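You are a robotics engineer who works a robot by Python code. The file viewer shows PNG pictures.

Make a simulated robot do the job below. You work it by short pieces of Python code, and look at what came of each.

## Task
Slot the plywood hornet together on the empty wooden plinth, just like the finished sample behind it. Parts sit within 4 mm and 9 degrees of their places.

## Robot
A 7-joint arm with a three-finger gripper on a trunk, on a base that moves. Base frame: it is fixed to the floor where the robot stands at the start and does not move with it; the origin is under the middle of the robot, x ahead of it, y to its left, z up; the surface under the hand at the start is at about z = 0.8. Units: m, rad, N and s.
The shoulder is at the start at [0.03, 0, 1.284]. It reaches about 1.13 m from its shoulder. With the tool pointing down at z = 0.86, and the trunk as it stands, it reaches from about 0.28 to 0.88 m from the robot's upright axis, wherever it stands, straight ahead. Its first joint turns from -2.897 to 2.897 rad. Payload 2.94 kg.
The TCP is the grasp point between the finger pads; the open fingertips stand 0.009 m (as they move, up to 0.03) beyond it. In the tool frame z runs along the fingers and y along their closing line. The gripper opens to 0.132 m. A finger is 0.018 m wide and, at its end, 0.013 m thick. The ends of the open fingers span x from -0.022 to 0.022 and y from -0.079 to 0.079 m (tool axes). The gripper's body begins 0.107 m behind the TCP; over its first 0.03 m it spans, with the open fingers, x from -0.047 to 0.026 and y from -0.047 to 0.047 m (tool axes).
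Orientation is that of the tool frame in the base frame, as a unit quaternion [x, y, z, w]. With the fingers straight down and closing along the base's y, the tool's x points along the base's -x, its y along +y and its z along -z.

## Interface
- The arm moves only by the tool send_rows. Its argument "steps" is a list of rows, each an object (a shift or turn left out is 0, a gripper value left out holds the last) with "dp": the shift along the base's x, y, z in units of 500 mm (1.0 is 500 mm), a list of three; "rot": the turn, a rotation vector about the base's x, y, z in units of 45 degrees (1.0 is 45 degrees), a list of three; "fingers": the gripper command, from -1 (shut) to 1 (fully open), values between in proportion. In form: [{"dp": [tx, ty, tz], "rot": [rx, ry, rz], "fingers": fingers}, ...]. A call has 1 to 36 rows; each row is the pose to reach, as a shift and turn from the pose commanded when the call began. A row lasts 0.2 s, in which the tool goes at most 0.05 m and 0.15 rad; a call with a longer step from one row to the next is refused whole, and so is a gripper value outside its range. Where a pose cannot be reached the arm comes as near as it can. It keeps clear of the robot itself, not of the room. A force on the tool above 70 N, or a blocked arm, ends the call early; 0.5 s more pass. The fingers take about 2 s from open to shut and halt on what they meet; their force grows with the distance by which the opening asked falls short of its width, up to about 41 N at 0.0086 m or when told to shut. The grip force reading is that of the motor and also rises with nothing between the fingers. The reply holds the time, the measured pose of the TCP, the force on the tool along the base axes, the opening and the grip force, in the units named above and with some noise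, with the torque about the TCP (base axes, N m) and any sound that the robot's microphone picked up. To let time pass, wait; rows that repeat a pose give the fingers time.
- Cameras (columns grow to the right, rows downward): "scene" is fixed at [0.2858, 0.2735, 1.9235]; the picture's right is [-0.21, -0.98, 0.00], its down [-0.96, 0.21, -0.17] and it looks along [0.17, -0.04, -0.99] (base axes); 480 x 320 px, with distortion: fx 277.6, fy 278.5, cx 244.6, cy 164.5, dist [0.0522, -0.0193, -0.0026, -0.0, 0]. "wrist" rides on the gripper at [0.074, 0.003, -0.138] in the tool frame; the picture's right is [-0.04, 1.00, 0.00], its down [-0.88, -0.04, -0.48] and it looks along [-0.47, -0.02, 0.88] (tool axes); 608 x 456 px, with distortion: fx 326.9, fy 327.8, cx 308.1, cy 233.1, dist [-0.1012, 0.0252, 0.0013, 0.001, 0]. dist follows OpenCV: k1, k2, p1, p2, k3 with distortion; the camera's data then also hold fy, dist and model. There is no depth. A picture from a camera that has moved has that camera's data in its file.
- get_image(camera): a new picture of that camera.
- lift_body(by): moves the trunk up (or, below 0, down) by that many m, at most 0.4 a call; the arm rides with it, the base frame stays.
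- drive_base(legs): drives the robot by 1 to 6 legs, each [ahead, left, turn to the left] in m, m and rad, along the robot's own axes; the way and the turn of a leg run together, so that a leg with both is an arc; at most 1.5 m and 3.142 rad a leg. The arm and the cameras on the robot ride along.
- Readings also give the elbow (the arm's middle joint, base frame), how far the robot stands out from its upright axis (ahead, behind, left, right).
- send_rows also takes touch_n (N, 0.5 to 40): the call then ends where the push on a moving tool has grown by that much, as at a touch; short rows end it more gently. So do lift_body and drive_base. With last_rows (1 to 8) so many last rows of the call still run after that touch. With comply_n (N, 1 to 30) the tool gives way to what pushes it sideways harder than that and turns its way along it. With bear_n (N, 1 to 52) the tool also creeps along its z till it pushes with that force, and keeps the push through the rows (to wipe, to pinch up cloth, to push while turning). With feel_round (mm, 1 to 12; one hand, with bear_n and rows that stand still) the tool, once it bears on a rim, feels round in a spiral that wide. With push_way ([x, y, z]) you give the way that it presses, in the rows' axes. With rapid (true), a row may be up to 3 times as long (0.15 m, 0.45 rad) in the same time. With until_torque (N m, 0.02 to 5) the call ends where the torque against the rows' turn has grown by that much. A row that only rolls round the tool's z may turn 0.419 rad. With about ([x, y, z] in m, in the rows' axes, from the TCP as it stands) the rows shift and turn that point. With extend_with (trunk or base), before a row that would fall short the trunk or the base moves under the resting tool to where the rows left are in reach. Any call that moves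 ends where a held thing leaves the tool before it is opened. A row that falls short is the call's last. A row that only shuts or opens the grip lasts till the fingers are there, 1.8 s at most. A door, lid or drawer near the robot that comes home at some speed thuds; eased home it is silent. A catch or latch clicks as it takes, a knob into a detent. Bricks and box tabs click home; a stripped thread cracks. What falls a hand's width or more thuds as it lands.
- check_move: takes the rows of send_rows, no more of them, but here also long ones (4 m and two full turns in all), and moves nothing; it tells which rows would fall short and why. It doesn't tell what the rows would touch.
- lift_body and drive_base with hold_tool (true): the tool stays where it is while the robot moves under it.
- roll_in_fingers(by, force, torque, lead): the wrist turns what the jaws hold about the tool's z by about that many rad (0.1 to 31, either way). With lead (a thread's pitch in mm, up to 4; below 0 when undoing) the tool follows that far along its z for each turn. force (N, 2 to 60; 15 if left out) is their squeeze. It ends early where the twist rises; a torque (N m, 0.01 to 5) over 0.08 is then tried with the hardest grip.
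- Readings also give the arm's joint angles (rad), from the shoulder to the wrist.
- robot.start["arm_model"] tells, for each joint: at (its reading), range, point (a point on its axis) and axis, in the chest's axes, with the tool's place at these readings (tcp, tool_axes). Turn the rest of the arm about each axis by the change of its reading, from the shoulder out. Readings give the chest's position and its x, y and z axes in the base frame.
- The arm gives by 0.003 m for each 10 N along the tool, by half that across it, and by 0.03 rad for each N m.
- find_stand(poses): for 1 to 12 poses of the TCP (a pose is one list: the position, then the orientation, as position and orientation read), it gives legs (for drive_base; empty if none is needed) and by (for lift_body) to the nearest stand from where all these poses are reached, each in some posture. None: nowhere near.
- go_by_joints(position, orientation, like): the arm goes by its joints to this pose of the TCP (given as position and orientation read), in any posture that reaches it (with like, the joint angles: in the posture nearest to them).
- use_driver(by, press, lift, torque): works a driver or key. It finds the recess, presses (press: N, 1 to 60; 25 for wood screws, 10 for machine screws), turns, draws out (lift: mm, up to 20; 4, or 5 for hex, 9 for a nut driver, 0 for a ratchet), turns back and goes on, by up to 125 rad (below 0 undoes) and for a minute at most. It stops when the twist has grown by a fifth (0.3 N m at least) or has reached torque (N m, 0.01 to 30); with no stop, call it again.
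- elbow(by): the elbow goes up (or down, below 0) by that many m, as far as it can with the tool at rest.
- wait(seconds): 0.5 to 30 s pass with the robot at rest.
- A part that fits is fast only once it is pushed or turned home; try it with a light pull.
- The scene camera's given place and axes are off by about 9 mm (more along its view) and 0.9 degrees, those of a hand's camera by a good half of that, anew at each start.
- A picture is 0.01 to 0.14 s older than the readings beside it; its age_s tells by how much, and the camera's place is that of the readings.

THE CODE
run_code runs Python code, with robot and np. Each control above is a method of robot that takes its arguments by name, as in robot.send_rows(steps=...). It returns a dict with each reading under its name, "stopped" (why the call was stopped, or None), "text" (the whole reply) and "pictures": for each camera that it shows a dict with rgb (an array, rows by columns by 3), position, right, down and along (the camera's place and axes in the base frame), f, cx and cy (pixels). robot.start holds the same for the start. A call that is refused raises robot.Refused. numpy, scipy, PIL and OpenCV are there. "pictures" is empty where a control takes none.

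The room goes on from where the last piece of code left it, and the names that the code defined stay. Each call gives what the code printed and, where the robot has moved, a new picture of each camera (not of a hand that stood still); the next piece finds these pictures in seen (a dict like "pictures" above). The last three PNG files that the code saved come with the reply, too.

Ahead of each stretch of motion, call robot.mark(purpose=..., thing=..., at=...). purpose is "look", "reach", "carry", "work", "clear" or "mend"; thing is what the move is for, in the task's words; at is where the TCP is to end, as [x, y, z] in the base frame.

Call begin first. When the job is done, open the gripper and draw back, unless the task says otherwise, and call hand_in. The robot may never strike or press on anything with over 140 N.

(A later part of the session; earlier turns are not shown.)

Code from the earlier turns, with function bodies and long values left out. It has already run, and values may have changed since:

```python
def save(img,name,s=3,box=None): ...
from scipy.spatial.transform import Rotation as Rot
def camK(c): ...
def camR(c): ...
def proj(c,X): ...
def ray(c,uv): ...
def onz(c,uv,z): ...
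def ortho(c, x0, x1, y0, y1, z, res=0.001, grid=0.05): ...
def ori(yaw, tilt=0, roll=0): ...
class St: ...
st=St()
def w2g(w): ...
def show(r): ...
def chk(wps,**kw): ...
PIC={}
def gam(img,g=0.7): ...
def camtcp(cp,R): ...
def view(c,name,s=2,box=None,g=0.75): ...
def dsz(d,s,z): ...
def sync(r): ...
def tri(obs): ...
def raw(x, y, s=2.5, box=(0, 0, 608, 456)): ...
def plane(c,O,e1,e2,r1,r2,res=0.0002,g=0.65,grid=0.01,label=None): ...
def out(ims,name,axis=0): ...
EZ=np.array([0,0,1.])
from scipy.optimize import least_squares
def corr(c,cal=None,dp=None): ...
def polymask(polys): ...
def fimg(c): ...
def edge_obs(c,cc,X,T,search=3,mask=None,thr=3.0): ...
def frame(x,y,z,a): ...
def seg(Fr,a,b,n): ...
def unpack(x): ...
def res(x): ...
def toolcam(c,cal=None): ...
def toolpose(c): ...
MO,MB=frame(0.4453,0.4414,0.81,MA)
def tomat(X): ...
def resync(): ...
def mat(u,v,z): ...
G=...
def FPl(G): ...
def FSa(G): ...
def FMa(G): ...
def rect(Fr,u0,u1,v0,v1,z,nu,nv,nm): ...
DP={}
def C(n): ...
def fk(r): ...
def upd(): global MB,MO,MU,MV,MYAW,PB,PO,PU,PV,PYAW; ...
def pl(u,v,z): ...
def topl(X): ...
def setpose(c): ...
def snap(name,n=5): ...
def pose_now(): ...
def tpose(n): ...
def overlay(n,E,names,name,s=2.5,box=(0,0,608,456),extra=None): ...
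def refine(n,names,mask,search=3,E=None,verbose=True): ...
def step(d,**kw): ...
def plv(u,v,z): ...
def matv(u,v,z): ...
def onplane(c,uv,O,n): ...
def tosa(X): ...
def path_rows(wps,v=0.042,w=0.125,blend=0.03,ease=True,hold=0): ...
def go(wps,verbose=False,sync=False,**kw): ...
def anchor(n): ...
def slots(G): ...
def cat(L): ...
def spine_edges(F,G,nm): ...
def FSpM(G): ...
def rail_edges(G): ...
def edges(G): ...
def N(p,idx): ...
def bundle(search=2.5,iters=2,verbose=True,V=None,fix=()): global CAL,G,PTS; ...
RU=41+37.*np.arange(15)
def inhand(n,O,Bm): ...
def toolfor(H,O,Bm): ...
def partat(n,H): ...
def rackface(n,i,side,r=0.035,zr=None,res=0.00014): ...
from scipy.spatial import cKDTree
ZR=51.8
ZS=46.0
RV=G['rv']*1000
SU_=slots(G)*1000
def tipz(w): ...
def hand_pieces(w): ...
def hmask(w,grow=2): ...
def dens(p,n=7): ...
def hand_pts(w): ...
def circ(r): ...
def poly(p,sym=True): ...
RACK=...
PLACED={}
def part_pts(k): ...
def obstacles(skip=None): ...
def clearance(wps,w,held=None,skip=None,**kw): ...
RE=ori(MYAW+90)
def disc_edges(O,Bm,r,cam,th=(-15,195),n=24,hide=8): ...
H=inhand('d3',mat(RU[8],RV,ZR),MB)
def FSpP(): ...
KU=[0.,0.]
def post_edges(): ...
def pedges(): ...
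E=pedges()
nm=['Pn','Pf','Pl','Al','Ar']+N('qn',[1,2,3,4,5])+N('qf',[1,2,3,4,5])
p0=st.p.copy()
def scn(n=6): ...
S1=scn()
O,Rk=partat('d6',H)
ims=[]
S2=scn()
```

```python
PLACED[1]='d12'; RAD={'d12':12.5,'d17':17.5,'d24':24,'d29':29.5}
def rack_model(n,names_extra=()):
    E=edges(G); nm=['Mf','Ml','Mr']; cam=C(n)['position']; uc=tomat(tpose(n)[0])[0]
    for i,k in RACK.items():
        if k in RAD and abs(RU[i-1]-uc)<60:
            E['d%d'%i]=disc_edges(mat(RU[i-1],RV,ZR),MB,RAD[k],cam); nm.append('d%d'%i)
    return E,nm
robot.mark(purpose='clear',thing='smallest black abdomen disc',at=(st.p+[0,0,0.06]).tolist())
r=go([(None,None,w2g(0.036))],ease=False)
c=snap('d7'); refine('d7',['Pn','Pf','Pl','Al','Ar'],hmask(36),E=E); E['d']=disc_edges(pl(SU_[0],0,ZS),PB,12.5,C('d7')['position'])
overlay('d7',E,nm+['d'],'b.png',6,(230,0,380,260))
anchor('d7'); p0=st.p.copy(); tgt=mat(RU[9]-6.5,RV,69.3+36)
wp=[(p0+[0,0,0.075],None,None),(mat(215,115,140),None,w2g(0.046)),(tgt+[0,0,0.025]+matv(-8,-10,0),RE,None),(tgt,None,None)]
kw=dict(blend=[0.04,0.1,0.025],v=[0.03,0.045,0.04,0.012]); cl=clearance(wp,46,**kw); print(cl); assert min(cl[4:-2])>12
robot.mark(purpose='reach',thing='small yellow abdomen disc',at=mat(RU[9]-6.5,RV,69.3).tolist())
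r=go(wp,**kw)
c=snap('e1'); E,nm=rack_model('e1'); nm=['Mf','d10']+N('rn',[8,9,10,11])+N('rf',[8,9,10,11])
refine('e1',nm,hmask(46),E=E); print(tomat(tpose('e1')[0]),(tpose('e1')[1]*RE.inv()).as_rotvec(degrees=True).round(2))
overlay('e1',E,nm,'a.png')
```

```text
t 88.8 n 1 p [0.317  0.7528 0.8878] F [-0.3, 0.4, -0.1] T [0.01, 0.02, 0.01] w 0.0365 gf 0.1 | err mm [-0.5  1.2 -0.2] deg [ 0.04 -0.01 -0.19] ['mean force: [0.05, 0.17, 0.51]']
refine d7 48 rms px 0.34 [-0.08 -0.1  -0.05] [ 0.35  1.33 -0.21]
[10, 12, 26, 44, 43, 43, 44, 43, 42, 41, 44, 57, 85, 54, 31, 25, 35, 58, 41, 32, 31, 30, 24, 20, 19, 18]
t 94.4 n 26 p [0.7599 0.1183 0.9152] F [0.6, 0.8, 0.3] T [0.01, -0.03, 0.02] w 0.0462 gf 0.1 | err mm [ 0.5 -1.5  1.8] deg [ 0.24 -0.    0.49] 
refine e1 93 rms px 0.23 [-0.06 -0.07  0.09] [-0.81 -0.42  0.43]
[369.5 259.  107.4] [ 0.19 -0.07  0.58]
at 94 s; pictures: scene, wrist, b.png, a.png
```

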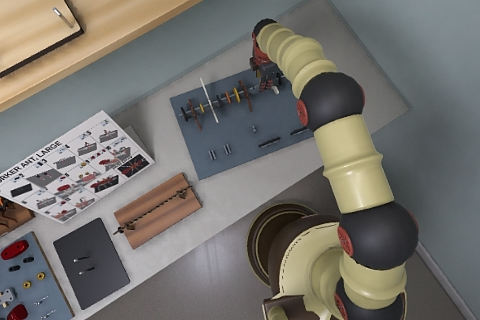

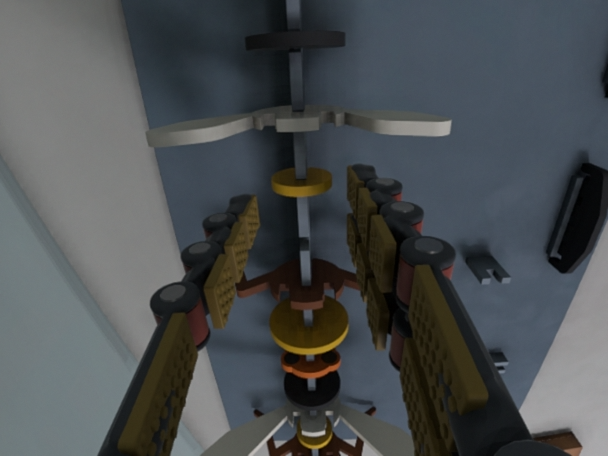

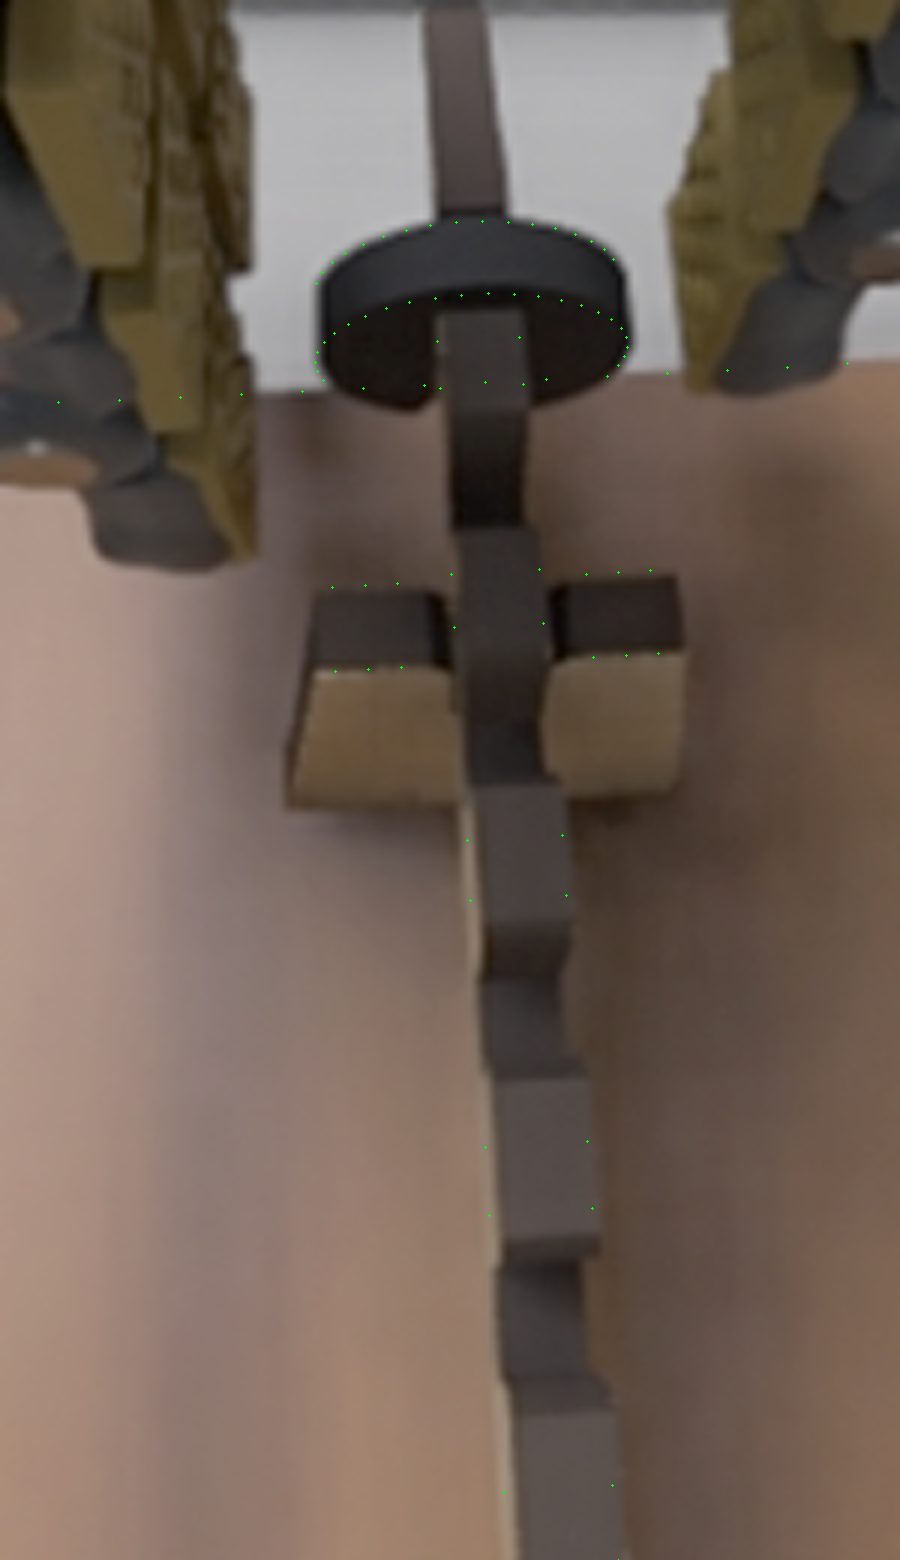

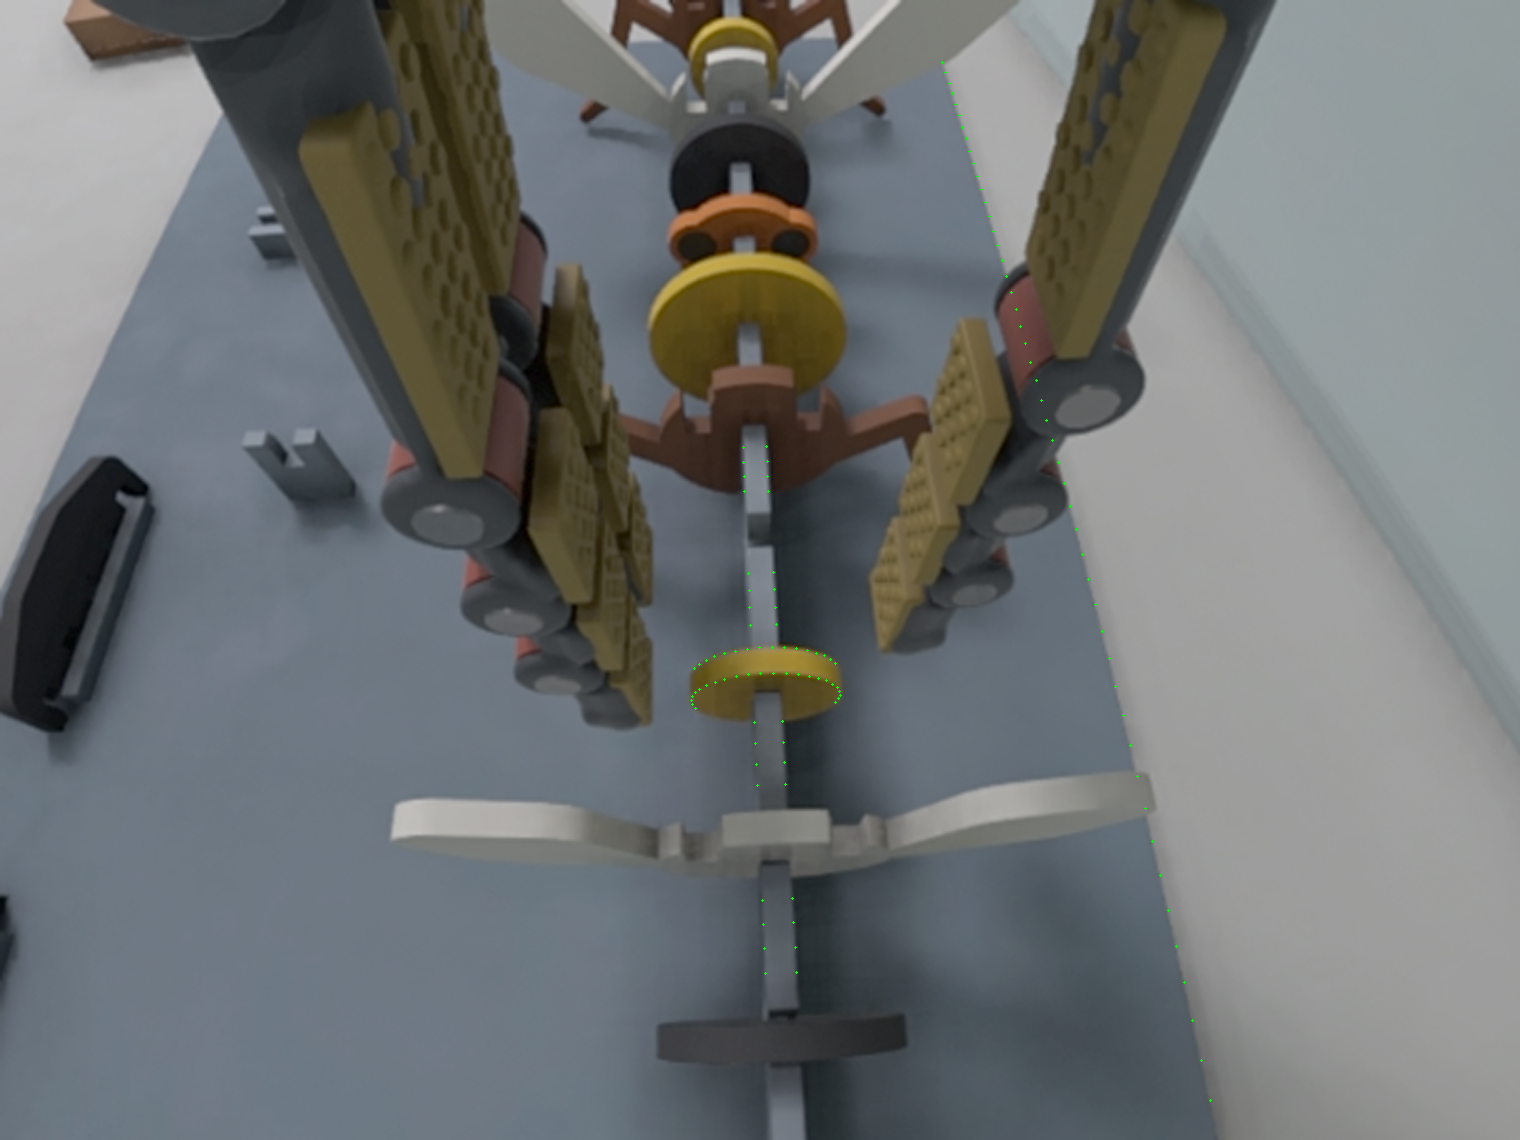

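```python
def edge_pick(i,hov,tag,w_open,wpart,rails,xoff=6.5,zt=69.3,tol=1.3):
    anchor(hov); want=np.array([RU[i-1]-xoff,RV])
    r=go([(mat(*want,zt),RE,None)],v=0.010,touch_n=6)
    n=tag+'2'; snap(n); E,_=rack_model(n); nm=['Mf']+[k for k in E if k[0]=='d' and k[1:].isdigit()]+N('rn',rails)+N('rf',rails)
    refine(n,nm,hmask(w_open),E=E); got=tomat(tpose(n)[0]); print(got)
    i1=overlay(n,E,nm,None,4,(215,70,400,300))
    if r['stopped'] or np.abs(got[:2]-want).max()>tol:
        out([i1],'a.png'); return None
    r=go([(None,None,w2g((wpart-5)/1000))],ease=False)
    n=tag+'3'; snap(n); DP[n]=DP[tag+'2']+np.r_[0,0,0,PIC[tag+'2']['position']-PIC[n]['position']]; refine(n,nm,hmask(wpart),E=E); print(tomat(tpose(n)[0]))
    out([i1,overlay(n,E,nm,None,4,(215,70,400,300))],'a.png',1)
    return inhand(n,mat(RU[i-1],RV,ZR),MB)
H=edge_pick(10,'e1','e',46,35,[8,9,10,11]); print(H and H[0]*1000)
```

```text
t 96.6 n 7 p [0.7586 0.1217 0.875 ] F [-0.4, -0.4, 0.2] T [-0.01, -0.02, -0.01] w 0.0462 gf 0.1 | err mm [-0.8  1.9 -2.5] deg [ 0.19  0.09 -0.47] 
refine e2 92 rms px 0.29 [-0.08 -0.17  0.03] [ 0.43 -1.04  0.07]
[366.8 259.7  66.8]
t 98.0 n 1 p [0.7588 0.1218 0.875 ] F [1.0, -0.5, 1.1] T [0.02, 0.0, 0.05] w 0.0351 gf 15.4 | err mm [-0.6  1.9 -2.4] deg [-0.02  0.27 -0.46] ['mean force: [-0.17, -0.06, -0.06]']
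refine e3 72 rms px 0.33 [-0.05 -0.13  0.02] [ 0.54 -1.18  0.57]
[366.9 260.   67.4]
[ 7.07493996  0.27085658 15.5893906 ]
at 98 s; pictures: scene, wrist, a.png
```

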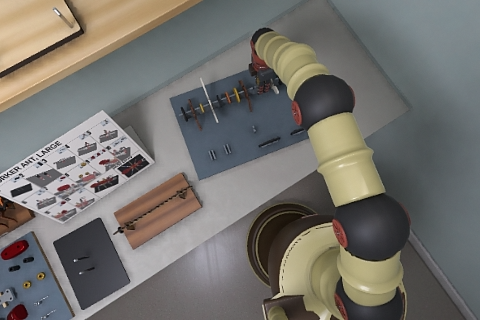

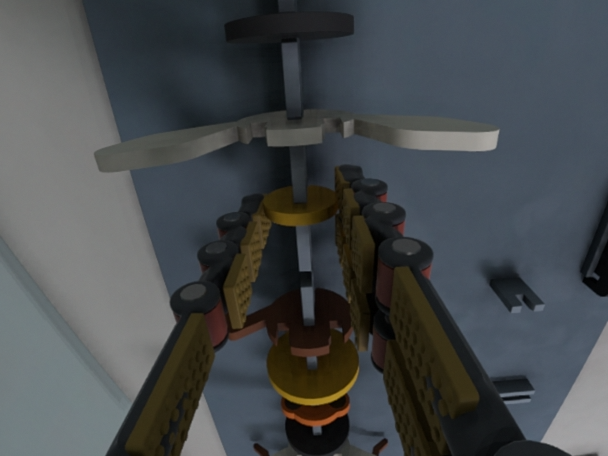

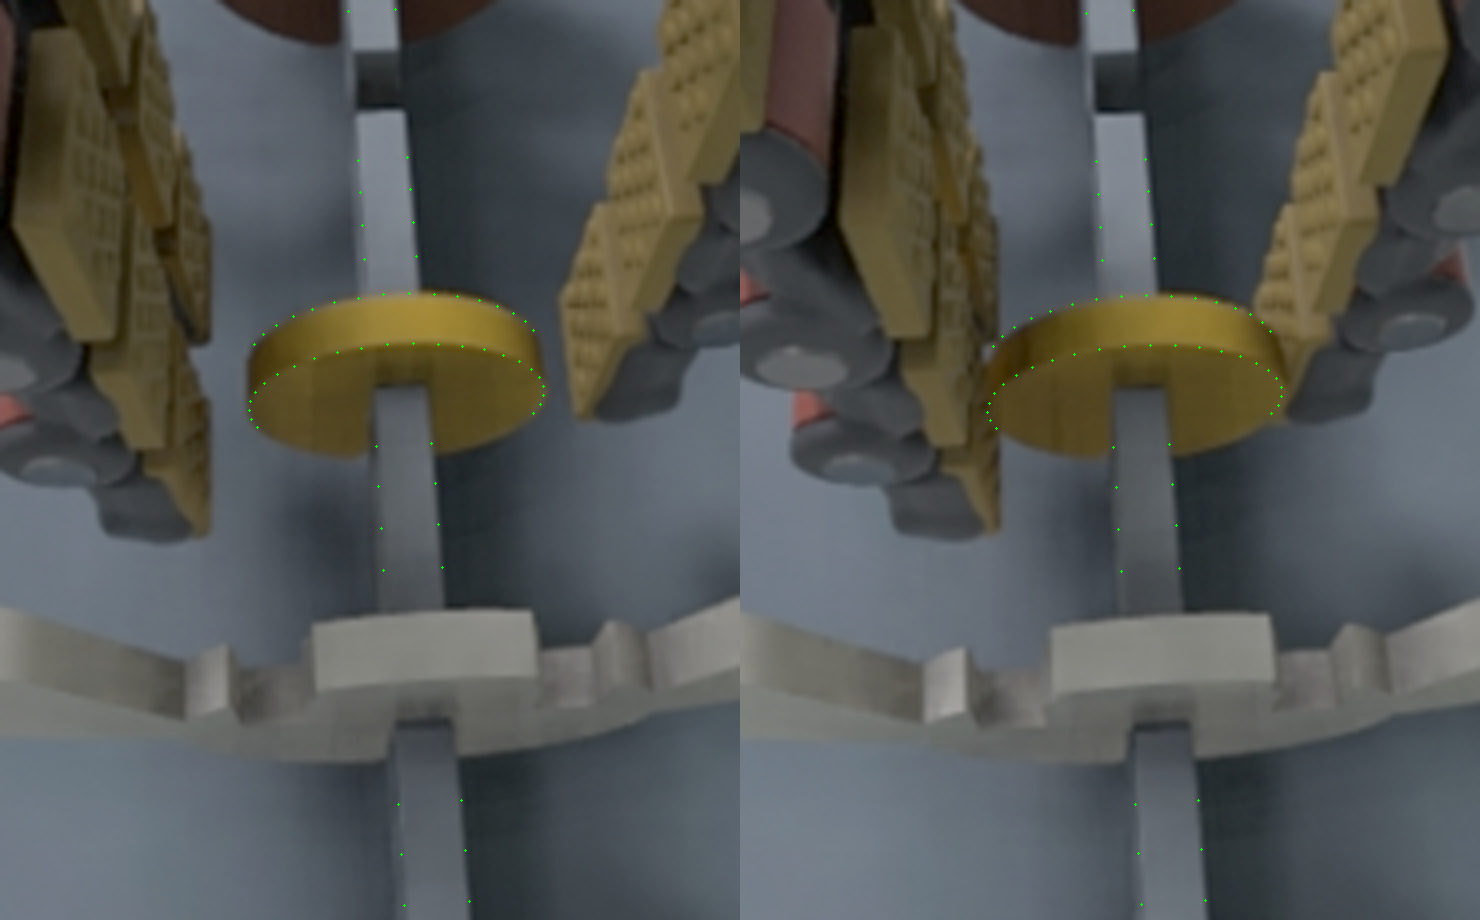

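```python
def soft(n,k=0.5):
    p,R=tpose(n); st.p=st.p+k*(p-st.p); st.R=Rot.from_rotvec(k*(R*st.R.inv()).as_rotvec())*st.R; st.pa=p
def fit_disc_in_hand(n,H,r,mask=None,sig=(0.001,0.001,0.0006,0.02,0.02)):
    t=toolcam(PIC[n]); x=np.zeros(5)
    def HH(x): return H[0]+H[1].apply(x[:3]),H[1]*Rot.from_rotvec([0,x[3],x[4]])
    for s in (3,2,1.5):
        h=HH(x); X,T=disc_edges(h[0],h[1].as_matrix(),r,t['position'],th=(5,175)); uv,nn,ok=edge_obs(PIC[n],t,X,T,search=s,mask=mask,thr=2); L=h[1].inv().apply(X-h[0])[ok]
        def res(x):
            h=HH(x); e=((proj(t,h[1].apply(L)+h[0])-uv[ok])*nn[ok]).sum(1)/0.4; return np.r_[e/(1+e*e/4)**.25,x/np.array(sig)]
        x=least_squares(res,x,x_scale=0.001).x
    print('in-hand shift mm',(x[:3]*1000).round(2),'deg',np.degrees(x[3:]).round(2),ok.sum()); return HH(x)
def carry(i,slot,H,w,zc,thing,tag,via=True,lift=0.07,up=0.03,viaz=140):
    kind=RACK.pop(i); held=H[1].apply(part_pts(kind))+H[0]; p0=st.p.copy()
    tgt,Rt=toolfor(H,pl(SU_[slot-1]+KU[0],KU[1],zc),PB)
    wp=[(p0+[0,0,lift],None,None)]+([(mat(215,115,viaz),None,None)] if via else [])+[(tgt+[0,0,up]+plv(8,0,0),Rt,None),(tgt,None,None)]
    kw=dict(blend=[0.035]+([0.1] if via else [])+[0.03],v=[0.022]+([0.044] if via else [])+[0.044,0.012])
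    cl=clearance(wp,w,held,**kw); print(cl)
    if min(min(x) for x in cl[5:-3])<10: RACK[i]=kind; raise Exception('clearance')
    robot.mark(purpose='carry',thing=thing,at=(tgt-[0,0,(zc-ZS)/1000]).tolist())
    r=go(wp,**kw); snap(tag); return kind
def report(n,H):
    O,Rk=partat(n,H); print('part at',topl(O),'deg',(Rot.from_matrix(PB).inv()*Rk).as_rotvec(degrees=True).round(2)); return O,Rk
soft('e3',0.7)
kind=carry(10,2,H,35,83,'small yellow abdomen disc','e4')
E=pedges(); nm=['Pn','Pf','Pl','Al','Ar']+N('qn',[3,4,5,6])+N('qf',[3,4,5,6])
refine('e4',nm,hmask(35),E=E); H=fit_disc_in_hand('e4',H,17.5); O,Rk=report('e4',H)
E['d']=disc_edges(O,Rk.as_matrix(),17.5,C('e4')['position']); overlay('e4',E,nm+['d'],'b.png',4.5,(190,0,420,270))
```

```text
[(14, 9), (14, 0), (18, 5), (23, 26), (37, 42), (37, 40), (44, 47), (62, 74), (33, 52), (30, 49), (43, 58), (72, 83), (69, 93), (45, 64), (39, 46), (36, 40), (36, 36), (36, 34), (36, 34), (34, 28), (35, 28), (34, 27), (28, 19), (22, 12), (18, 7), (16, 5)]
t 103.6 n 26 p [0.3235 0.7393 0.9215] F [-1.2, -0.1, 0.3] T [0.03, -0.01, -0.05] w 0.0351 gf 15.7 | err mm [ 0.1  0.8 -2.1] deg [ 0.21  0.25 -0.43] 
refine e4 64 rms px 0.32 [ 0.02 -0.24 -0.04] [-0.75  0.35 -0.03]
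in-hand shift mm [0.25 0.56 0.25] deg [-0.47 -0.76] 44
part at [-120.     0.9   81.1] deg [ 0.06 -0.24 -1.24]
at 104 s; pictures: scene, wrist, b.png
```

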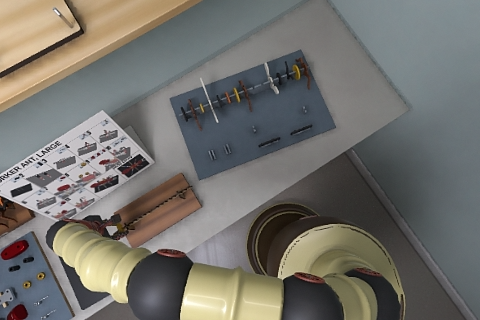

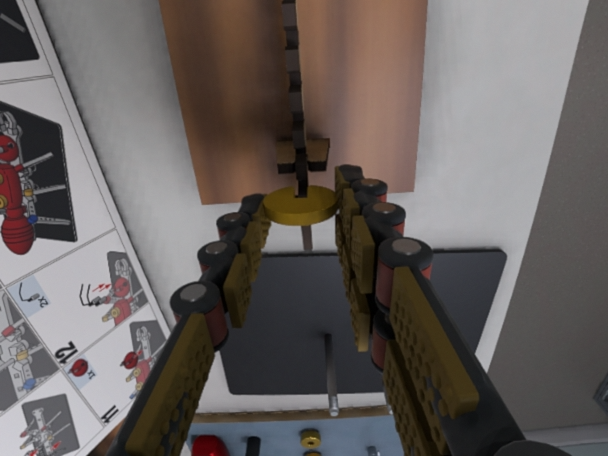

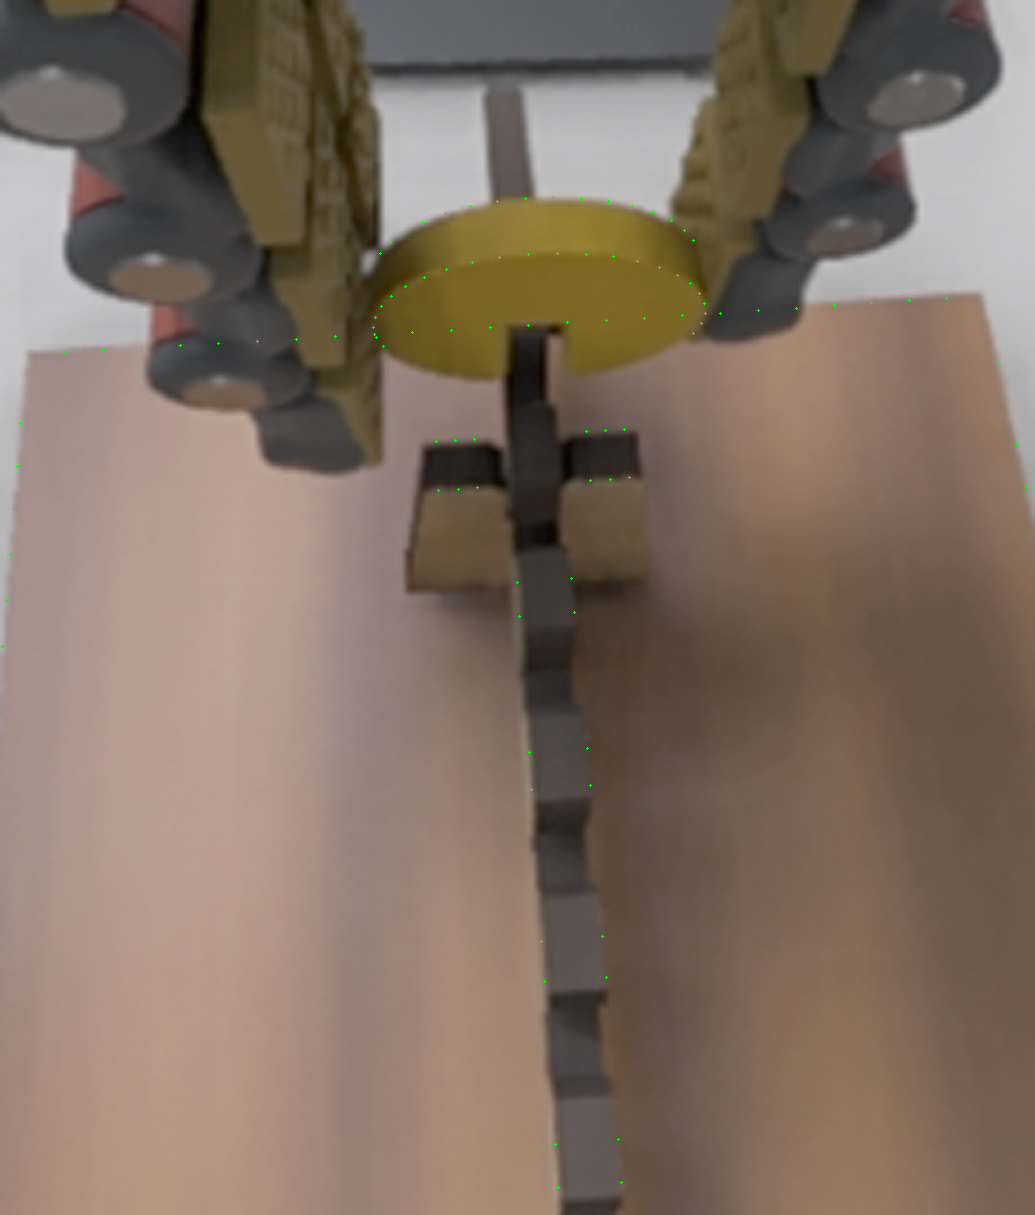

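```python
def insert(n,H,slot,zend,du=0,dv=0,touch=5,first=4,v=0.0035,yaw=True,gain=1.0):
    O,Rk=partat(n,H); o=topl(O); d=np.array([SU_[slot-1]+du-o[0],dv-o[1]])*gain
    ang=(Rot.from_matrix(PB).inv()*Rk).as_rotvec()[2]
    Rn=Rot.from_rotvec([0,0,-ang*0.8])*st.R if yaw and abs(ang)>np.radians(0.5) else st.R
    p0=st.p.copy(); print('correction',d.round(2),'down',round(o[2]-zend,1))
    return go([(p0+plv(*d,-first),Rn,None),(p0+plv(*d,zend-o[2]),None,None)],v=[0.0018,v],ease=False,blend=0,touch_n=touch)
r=insert('e4',H,2,46.3,du=0.3,touch=4)
snap('e5'); refine('e5',nm,hmask(35),E=E); O,Rk=report('e5',H)
E['d']=disc_edges(pl(SU_[1],0,ZS),PB,17.5,C('e5')['position']); overlay('e5',E,nm+['d'],'b.png',4.5,(190,0,420,270))
```

```text
correction [ 1.3 -0.9] down 34.8
t 106.5 n 12 p [0.3226 0.7382 0.8876] F [1.1, -0.2, -0.7] T [-0.03, -0.02, -0.03] w 0.0351 gf 15.9 | err mm [-0.3  1.3 -1.2] deg [ 0.24 -0.08  0.17] 
refine e5 55 rms px 0.2 [ 0.11 -0.15 -0.07] [-0.7   0.14  0.04]
part at [-1.193e+02 -1.000e-01  4.740e+01] deg [ 0.34 -0.21  0.33]
at 106 s; pictures: scene, wrist, b.png
```

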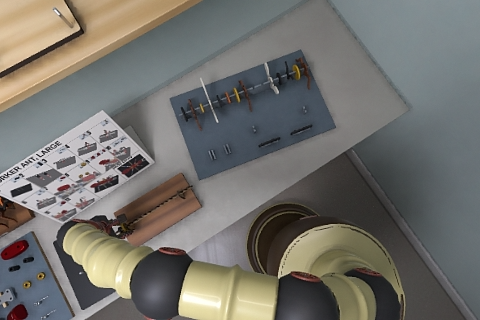

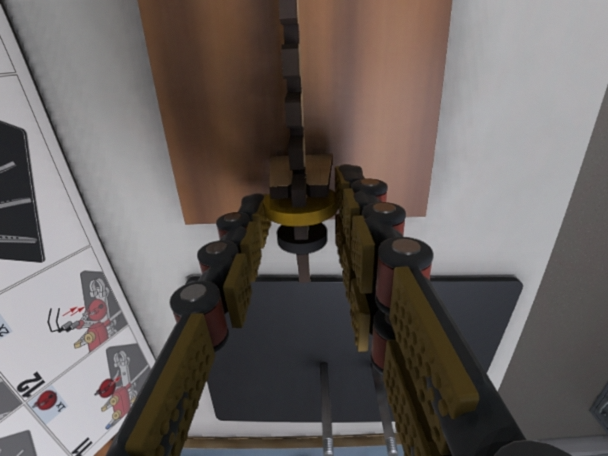

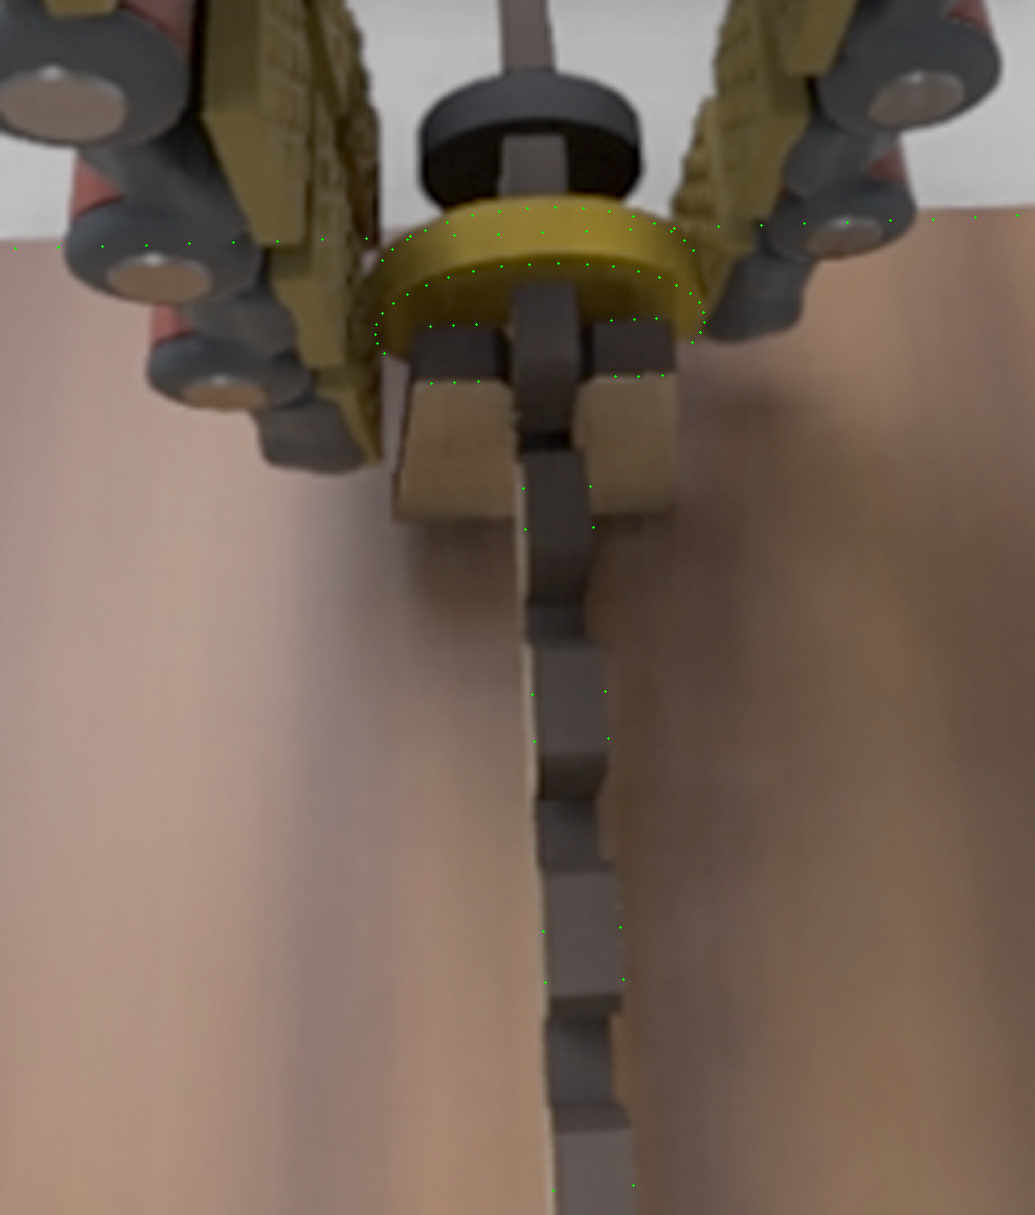

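```python
np.set_printoptions(suppress=True)
def goto_rack(i,R,du,z,w,thing,tag,zgrip,via,lift=0.075,viaz=140,up=0.025):
    p0=st.p.copy(); tgt=mat(RU[i-1]+du,RV,z)
    wp=[(p0+[0,0,lift],None,None)]+([(mat(215,115,viaz),None,w2g(w/1000))] if via else [])+[(tgt+[0,0,up]+matv(-8,-8,0),R,w2g(w/1000)),(tgt,None,None)]
    if via: wp[1]=(wp[1][0],Rot.from_rotvec((R*st.R.inv()).as_rotvec()*0.7)*st.R,wp[1][2])
    kw=dict(blend=[0.04]+([0.1] if via else [])+[0.025],v=[0.03]+([0.046] if via else [])+[0.044,0.012],w=0.14); cl=clearance(wp,w,**kw); print(cl); assert min(cl[4:-3])>10
    robot.mark(purpose='reach',thing=thing,at=mat(RU[i-1]+du,RV,zgrip).tolist())
    r=go(wp,**kw); snap(tag); return r
PLACED[2]=kind
robot.mark(purpose='clear',thing='small yellow abdomen disc',at=(st.p+[0,0,0.06]).tolist())
r=go([(None,None,w2g(0.046))],ease=False)
snap('e6'); refine('e6',nm,hmask(46),E=E); overlay('e6',E,nm+['d'],'b.png',4.5,(190,0,420,270))
soft('e6')
goto_rack(3,RE,-6.5,105,46,'second small yellow abdomen disc','f1',69.3,False)
E,_=rack_model('f1'); nm=['Mf','Ml','d3']+N('rn',[1,2,3,4])+N('rf',[1,2,3,4])
refine('f1',nm,hmask(46),E=E); print(tomat(tpose('f1')[0]),(tpose('f1')[1]*RE.inv()).as_rotvec(degrees=True).round(2),st.r['elbow'])
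overlay('f1',E,nm,'a.png')
```

```text
t 107.2 n 1 p [0.3228 0.7387 0.8879] F [0.4, -0.4, -0.1] T [-0.03, 0.05, -0.01] w 0.046 gf 0.0 | err mm [-0.1  1.7 -0.9] deg [ 0.24 -0.05  0.17] ['mean force: [-0.11, -0.14, 0.08]']
refine e6 46 rms px 0.19 [ 0.09 -0.14 -0.06] [-0.34  0.35 -0.47]
Traceback (most recent call last):
  File "code57", line 15, in <module>
    goto_rack(3,RE,-6.5,105,46,'second small yellow abdomen disc','f1',69.3,False)
    ~~~~~~~~~^^^^^^^^^^^^^^^^^^^^^^^^^^^^^^^^^^^^^^^^^^^^^^^^^^^^^^^^^^^^^^^^^^^^^
  File "code57", line 7, in goto_rack
    kw=dict(blend=[0.04]+([0.1] if via else [])+[0.025],v=[0.03]+([0.046] if via else [])+[0.044,0.012],w=0.14); cl=clearance(wp,w,**kw); print(cl); assert min(cl[4:-3])>10
                                                                                                                    ~~~~~~~~~^^^^^^^^^^^
TypeError: clearance() got multiple values for argument 'w'
at 107 s; pictures: scene, wrist, b.png
```

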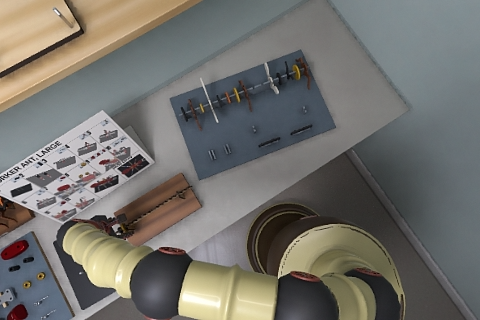

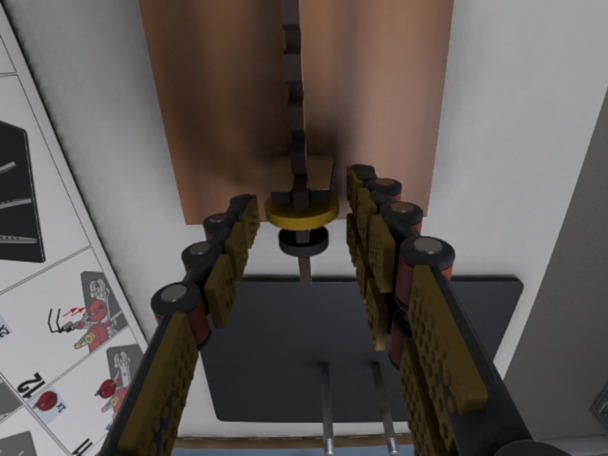

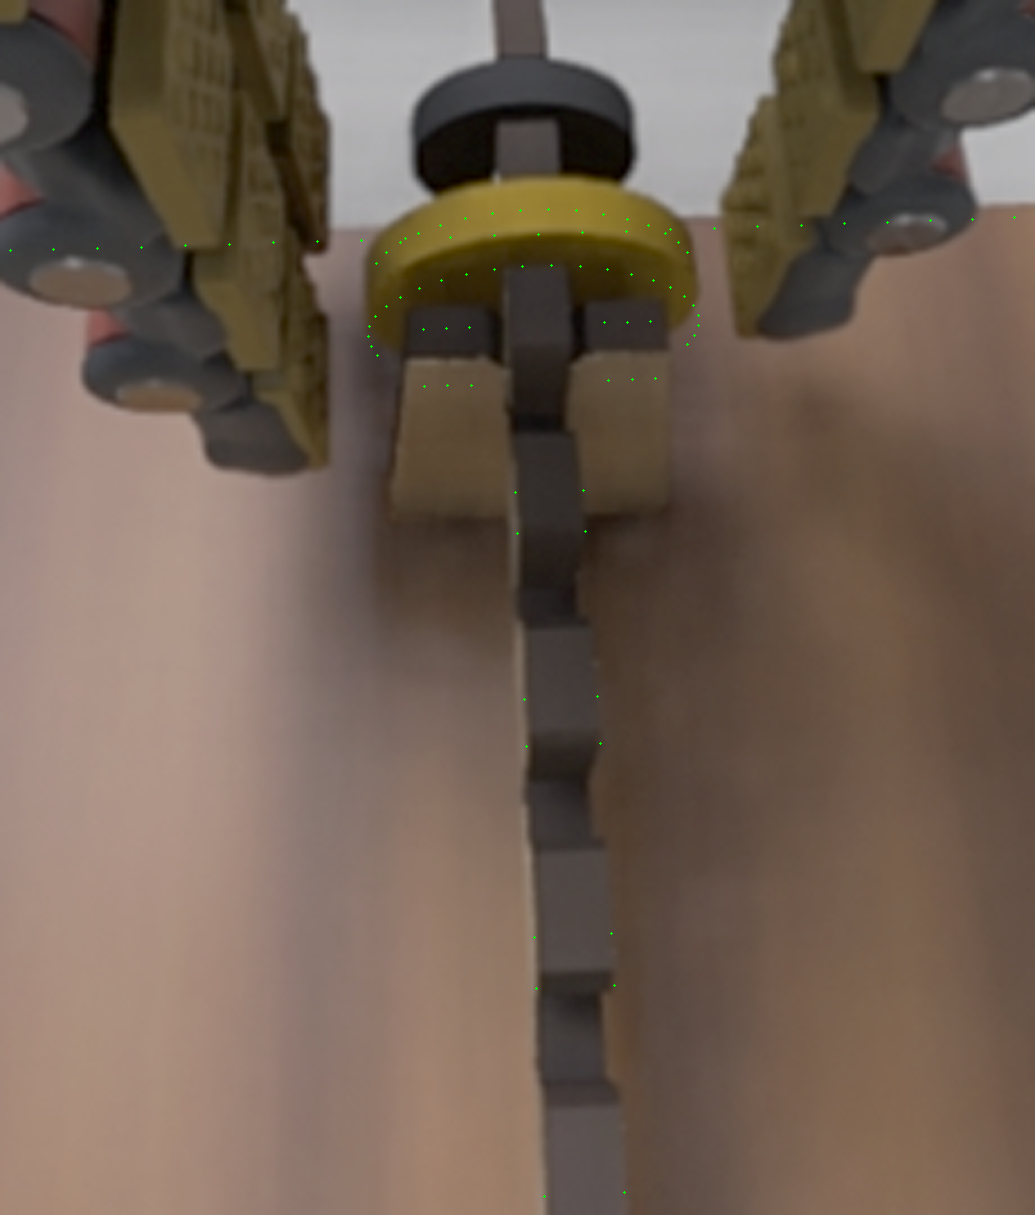

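```python
O,Bk=FSpM(G)
out([plane(C('mat1'),O-Bk[:,1]*0.003,Bk[:,0],EZ,(-0.17,0.0),(-0.022,0.026),0.00011,grid=0.005),plane(C('mat2'),O-Bk[:,1]*0.003,Bk[:,0],EZ,(-0.17,0.0),(-0.022,0.026),0.00011,grid=0.005),plane(C('mat1'),O-Bk[:,1]*0.003,Bk[:,0],EZ,(0.0,0.17),(-0.022,0.026),0.00011,grid=0.005)],'a.png')
```

```text
at 107 s; pictures: a.png
```

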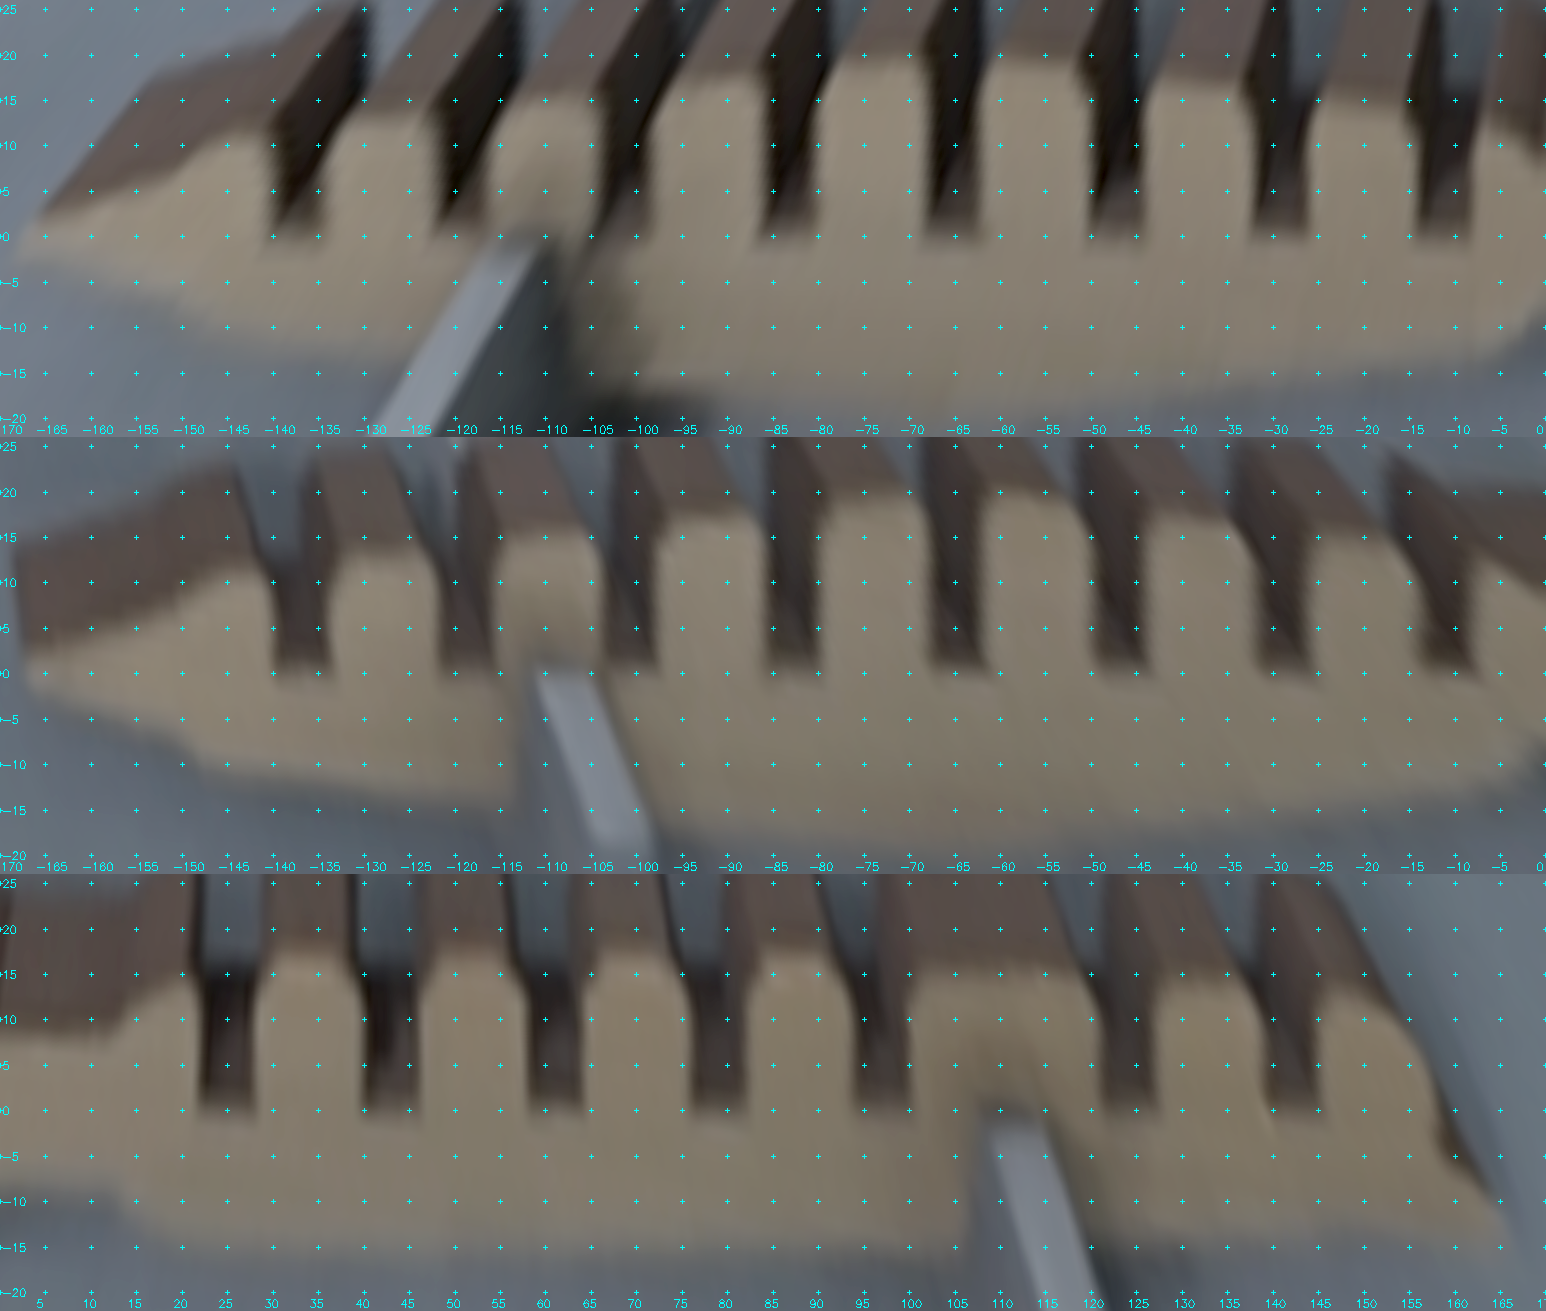

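```python
TH={0:(12.6,13.8),1:(14.8,15.9),2:(16.7,17.9),3:(19,19.8),4:(19.8,19),5:(17.9,16.7),6:(15.8,14.6),8:(17,17.2),9:(17.2,17.2),10:(17.2,17.2),11:(17.2,17),12:(16,15.3),13:(14.8,14.2)}
TOOTH={k:np.mean(v) for k,v in TH.items()}
_sp0=spine_edges
def spine_edges(F,G,nm):
    E=_sp0(F,G,nm); U=slots(G)
    for i,(h0,h1) in TH.items():
        E[nm+'x%d'%(i+1)]=cat([seg(F,(u,-0.001,h/1000),(u,0.001,h/1000),2) for u,h in ((U[i]+0.0047,h0),(U[i+1]-0.0047,h1))])
    return E
def fit_spine(n,names,mask,du0=None,verbose=True):
    E=spine_edges((pl(0,0,ZS),PB),G,'q'); E.update(post_edges()); X0,T=cat([E[k] for k in names]); c=C(n); best=None
    for d0 in ([KU[0]] if du0 is None else du0):
        x=np.array([d0,KU[1],0.])
        for s in (3,2,1.5):
            uv,nn,ok=edge_obs(PIC[n],c,X0+plv(*x),T,search=s,mask=mask,thr=2)
            def res(x):
                e=((proj(c,X0[ok]+plv(*x))-uv[ok])*nn[ok]).sum(1)/0.4; return np.r_[e/(1+e*e/2)**.35,x/[3,1,0.25]]
            sol=least_squares(res,x); x=sol.x
        e=((proj(c,X0[ok]+plv(*x))-uv[ok])*nn[ok]).sum(1); sc=(np.abs(e)<0.6).sum()
        if best is None or sc>best[0]: best=(sc,x,ok.sum())
    KU[0],KU[1]=best[1][:2]
    if verbose: print('spine shift',best[1].round(2),'inliers',best[0],'of',best[2],len(X0))
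def clearance(wps,wd,held=None,skip=None,**kw):
    rows,_,_,_=path_rows(wps,**kw); T=cKDTree(obstacles(skip)); H=hand_pts(wd); o=[]
    Q=np.array([[0]*6]+[list(np.array(x['dp'])*0.5)+list(np.array(x['rot'])*np.pi/4) for x in rows])
    for i in range(1,len(Q)):
        dh=dp=9
        for f in (0.25,0.5,0.75,1):
            q=Q[i-1]*(1-f)+Q[i]*f; R=Rot.from_rotvec(q[3:])*st.R; p=st.p+q[:3]
            dh=min(dh,T.query(R.apply(H)+p)[0].min())
            if held is not None: dp=min(dp,T.query(R.apply(held)+p)[0].min())
        o.append((int(dh*1000),int(dp*1000)) if held is not None else int(dh*1000))
    return o
sn=N('qn',[3,4,5])+N('qf',[3,4,5])+N('qx',[2,3,4,5,6])
for n,w in (('d4',25),('d7',36),('e4',35),('e5',35),('e6',46)):
    refine(n,['Pn','Pf','Pl'],hmask(w),E=pedges(),verbose=False); print(n,end=' '); fit_spine(n,sn,hmask(w),du0=[-2,-1,0,1])
overlay('e6',pedges(),['Pn','Pf','Pl','Al','Ar']+sn,'b.png',4.5,(190,0,420,270))
goto_rack(3,RE,-6.5,105,46,'second small yellow abdomen disc','f1',69.3,False)
E,_=rack_model('f1'); nm=['Mf','Ml','d3']+N('rn',[1,2,3,4])+N('rf',[1,2,3,4])
refine('f1',nm,hmask(46),E=E); print(tomat(tpose('f1')[0]),(tpose('f1')[1]*RE.inv()).as_rotvec(degrees=True).round(2),st.r['elbow'])
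overlay('f1',E,nm,'a.png')
```

```text
d4 spine shift [-0.11  0.42 -0.11] inliers 22 of 26 32
d7 spine shift [-0.56  0.51 -0.25] inliers 23 of 25 32
e4 spine shift [-0.73  0.49  0.03] inliers 28 of 30 32
e5 spine shift [-0.13  0.41 -0.19] inliers 20 of 28 32
e6 spine shift [-3.48  0.28 -0.26] inliers 22 of 29 32
[5, 7, 23, 41, 42, 42, 49, 59, 72, 70, 78, 68, 37, 26, 27, 25, 23, 17, 13, 11]
t 111.7 n 20 p [0.7191 0.3764 0.913 ] F [0.0, 0.6, -0.6] T [0.01, 0.02, 0.0] w 0.046 gf 0.1 | err mm [ 0.1  0.8 -0.1] deg [-0.12  0.11 -0.06] 
refine f1 93 rms px 0.3 [-0.11 -0.18  0.13] [-0.2  -0.97  0.34]
[109.  259.7 105. ] [-0.23 -0.06  0.07] [0.4079, 0.2352, 1.4292]
at 112 s; pictures: scene, wrist, b.png, a.png
```

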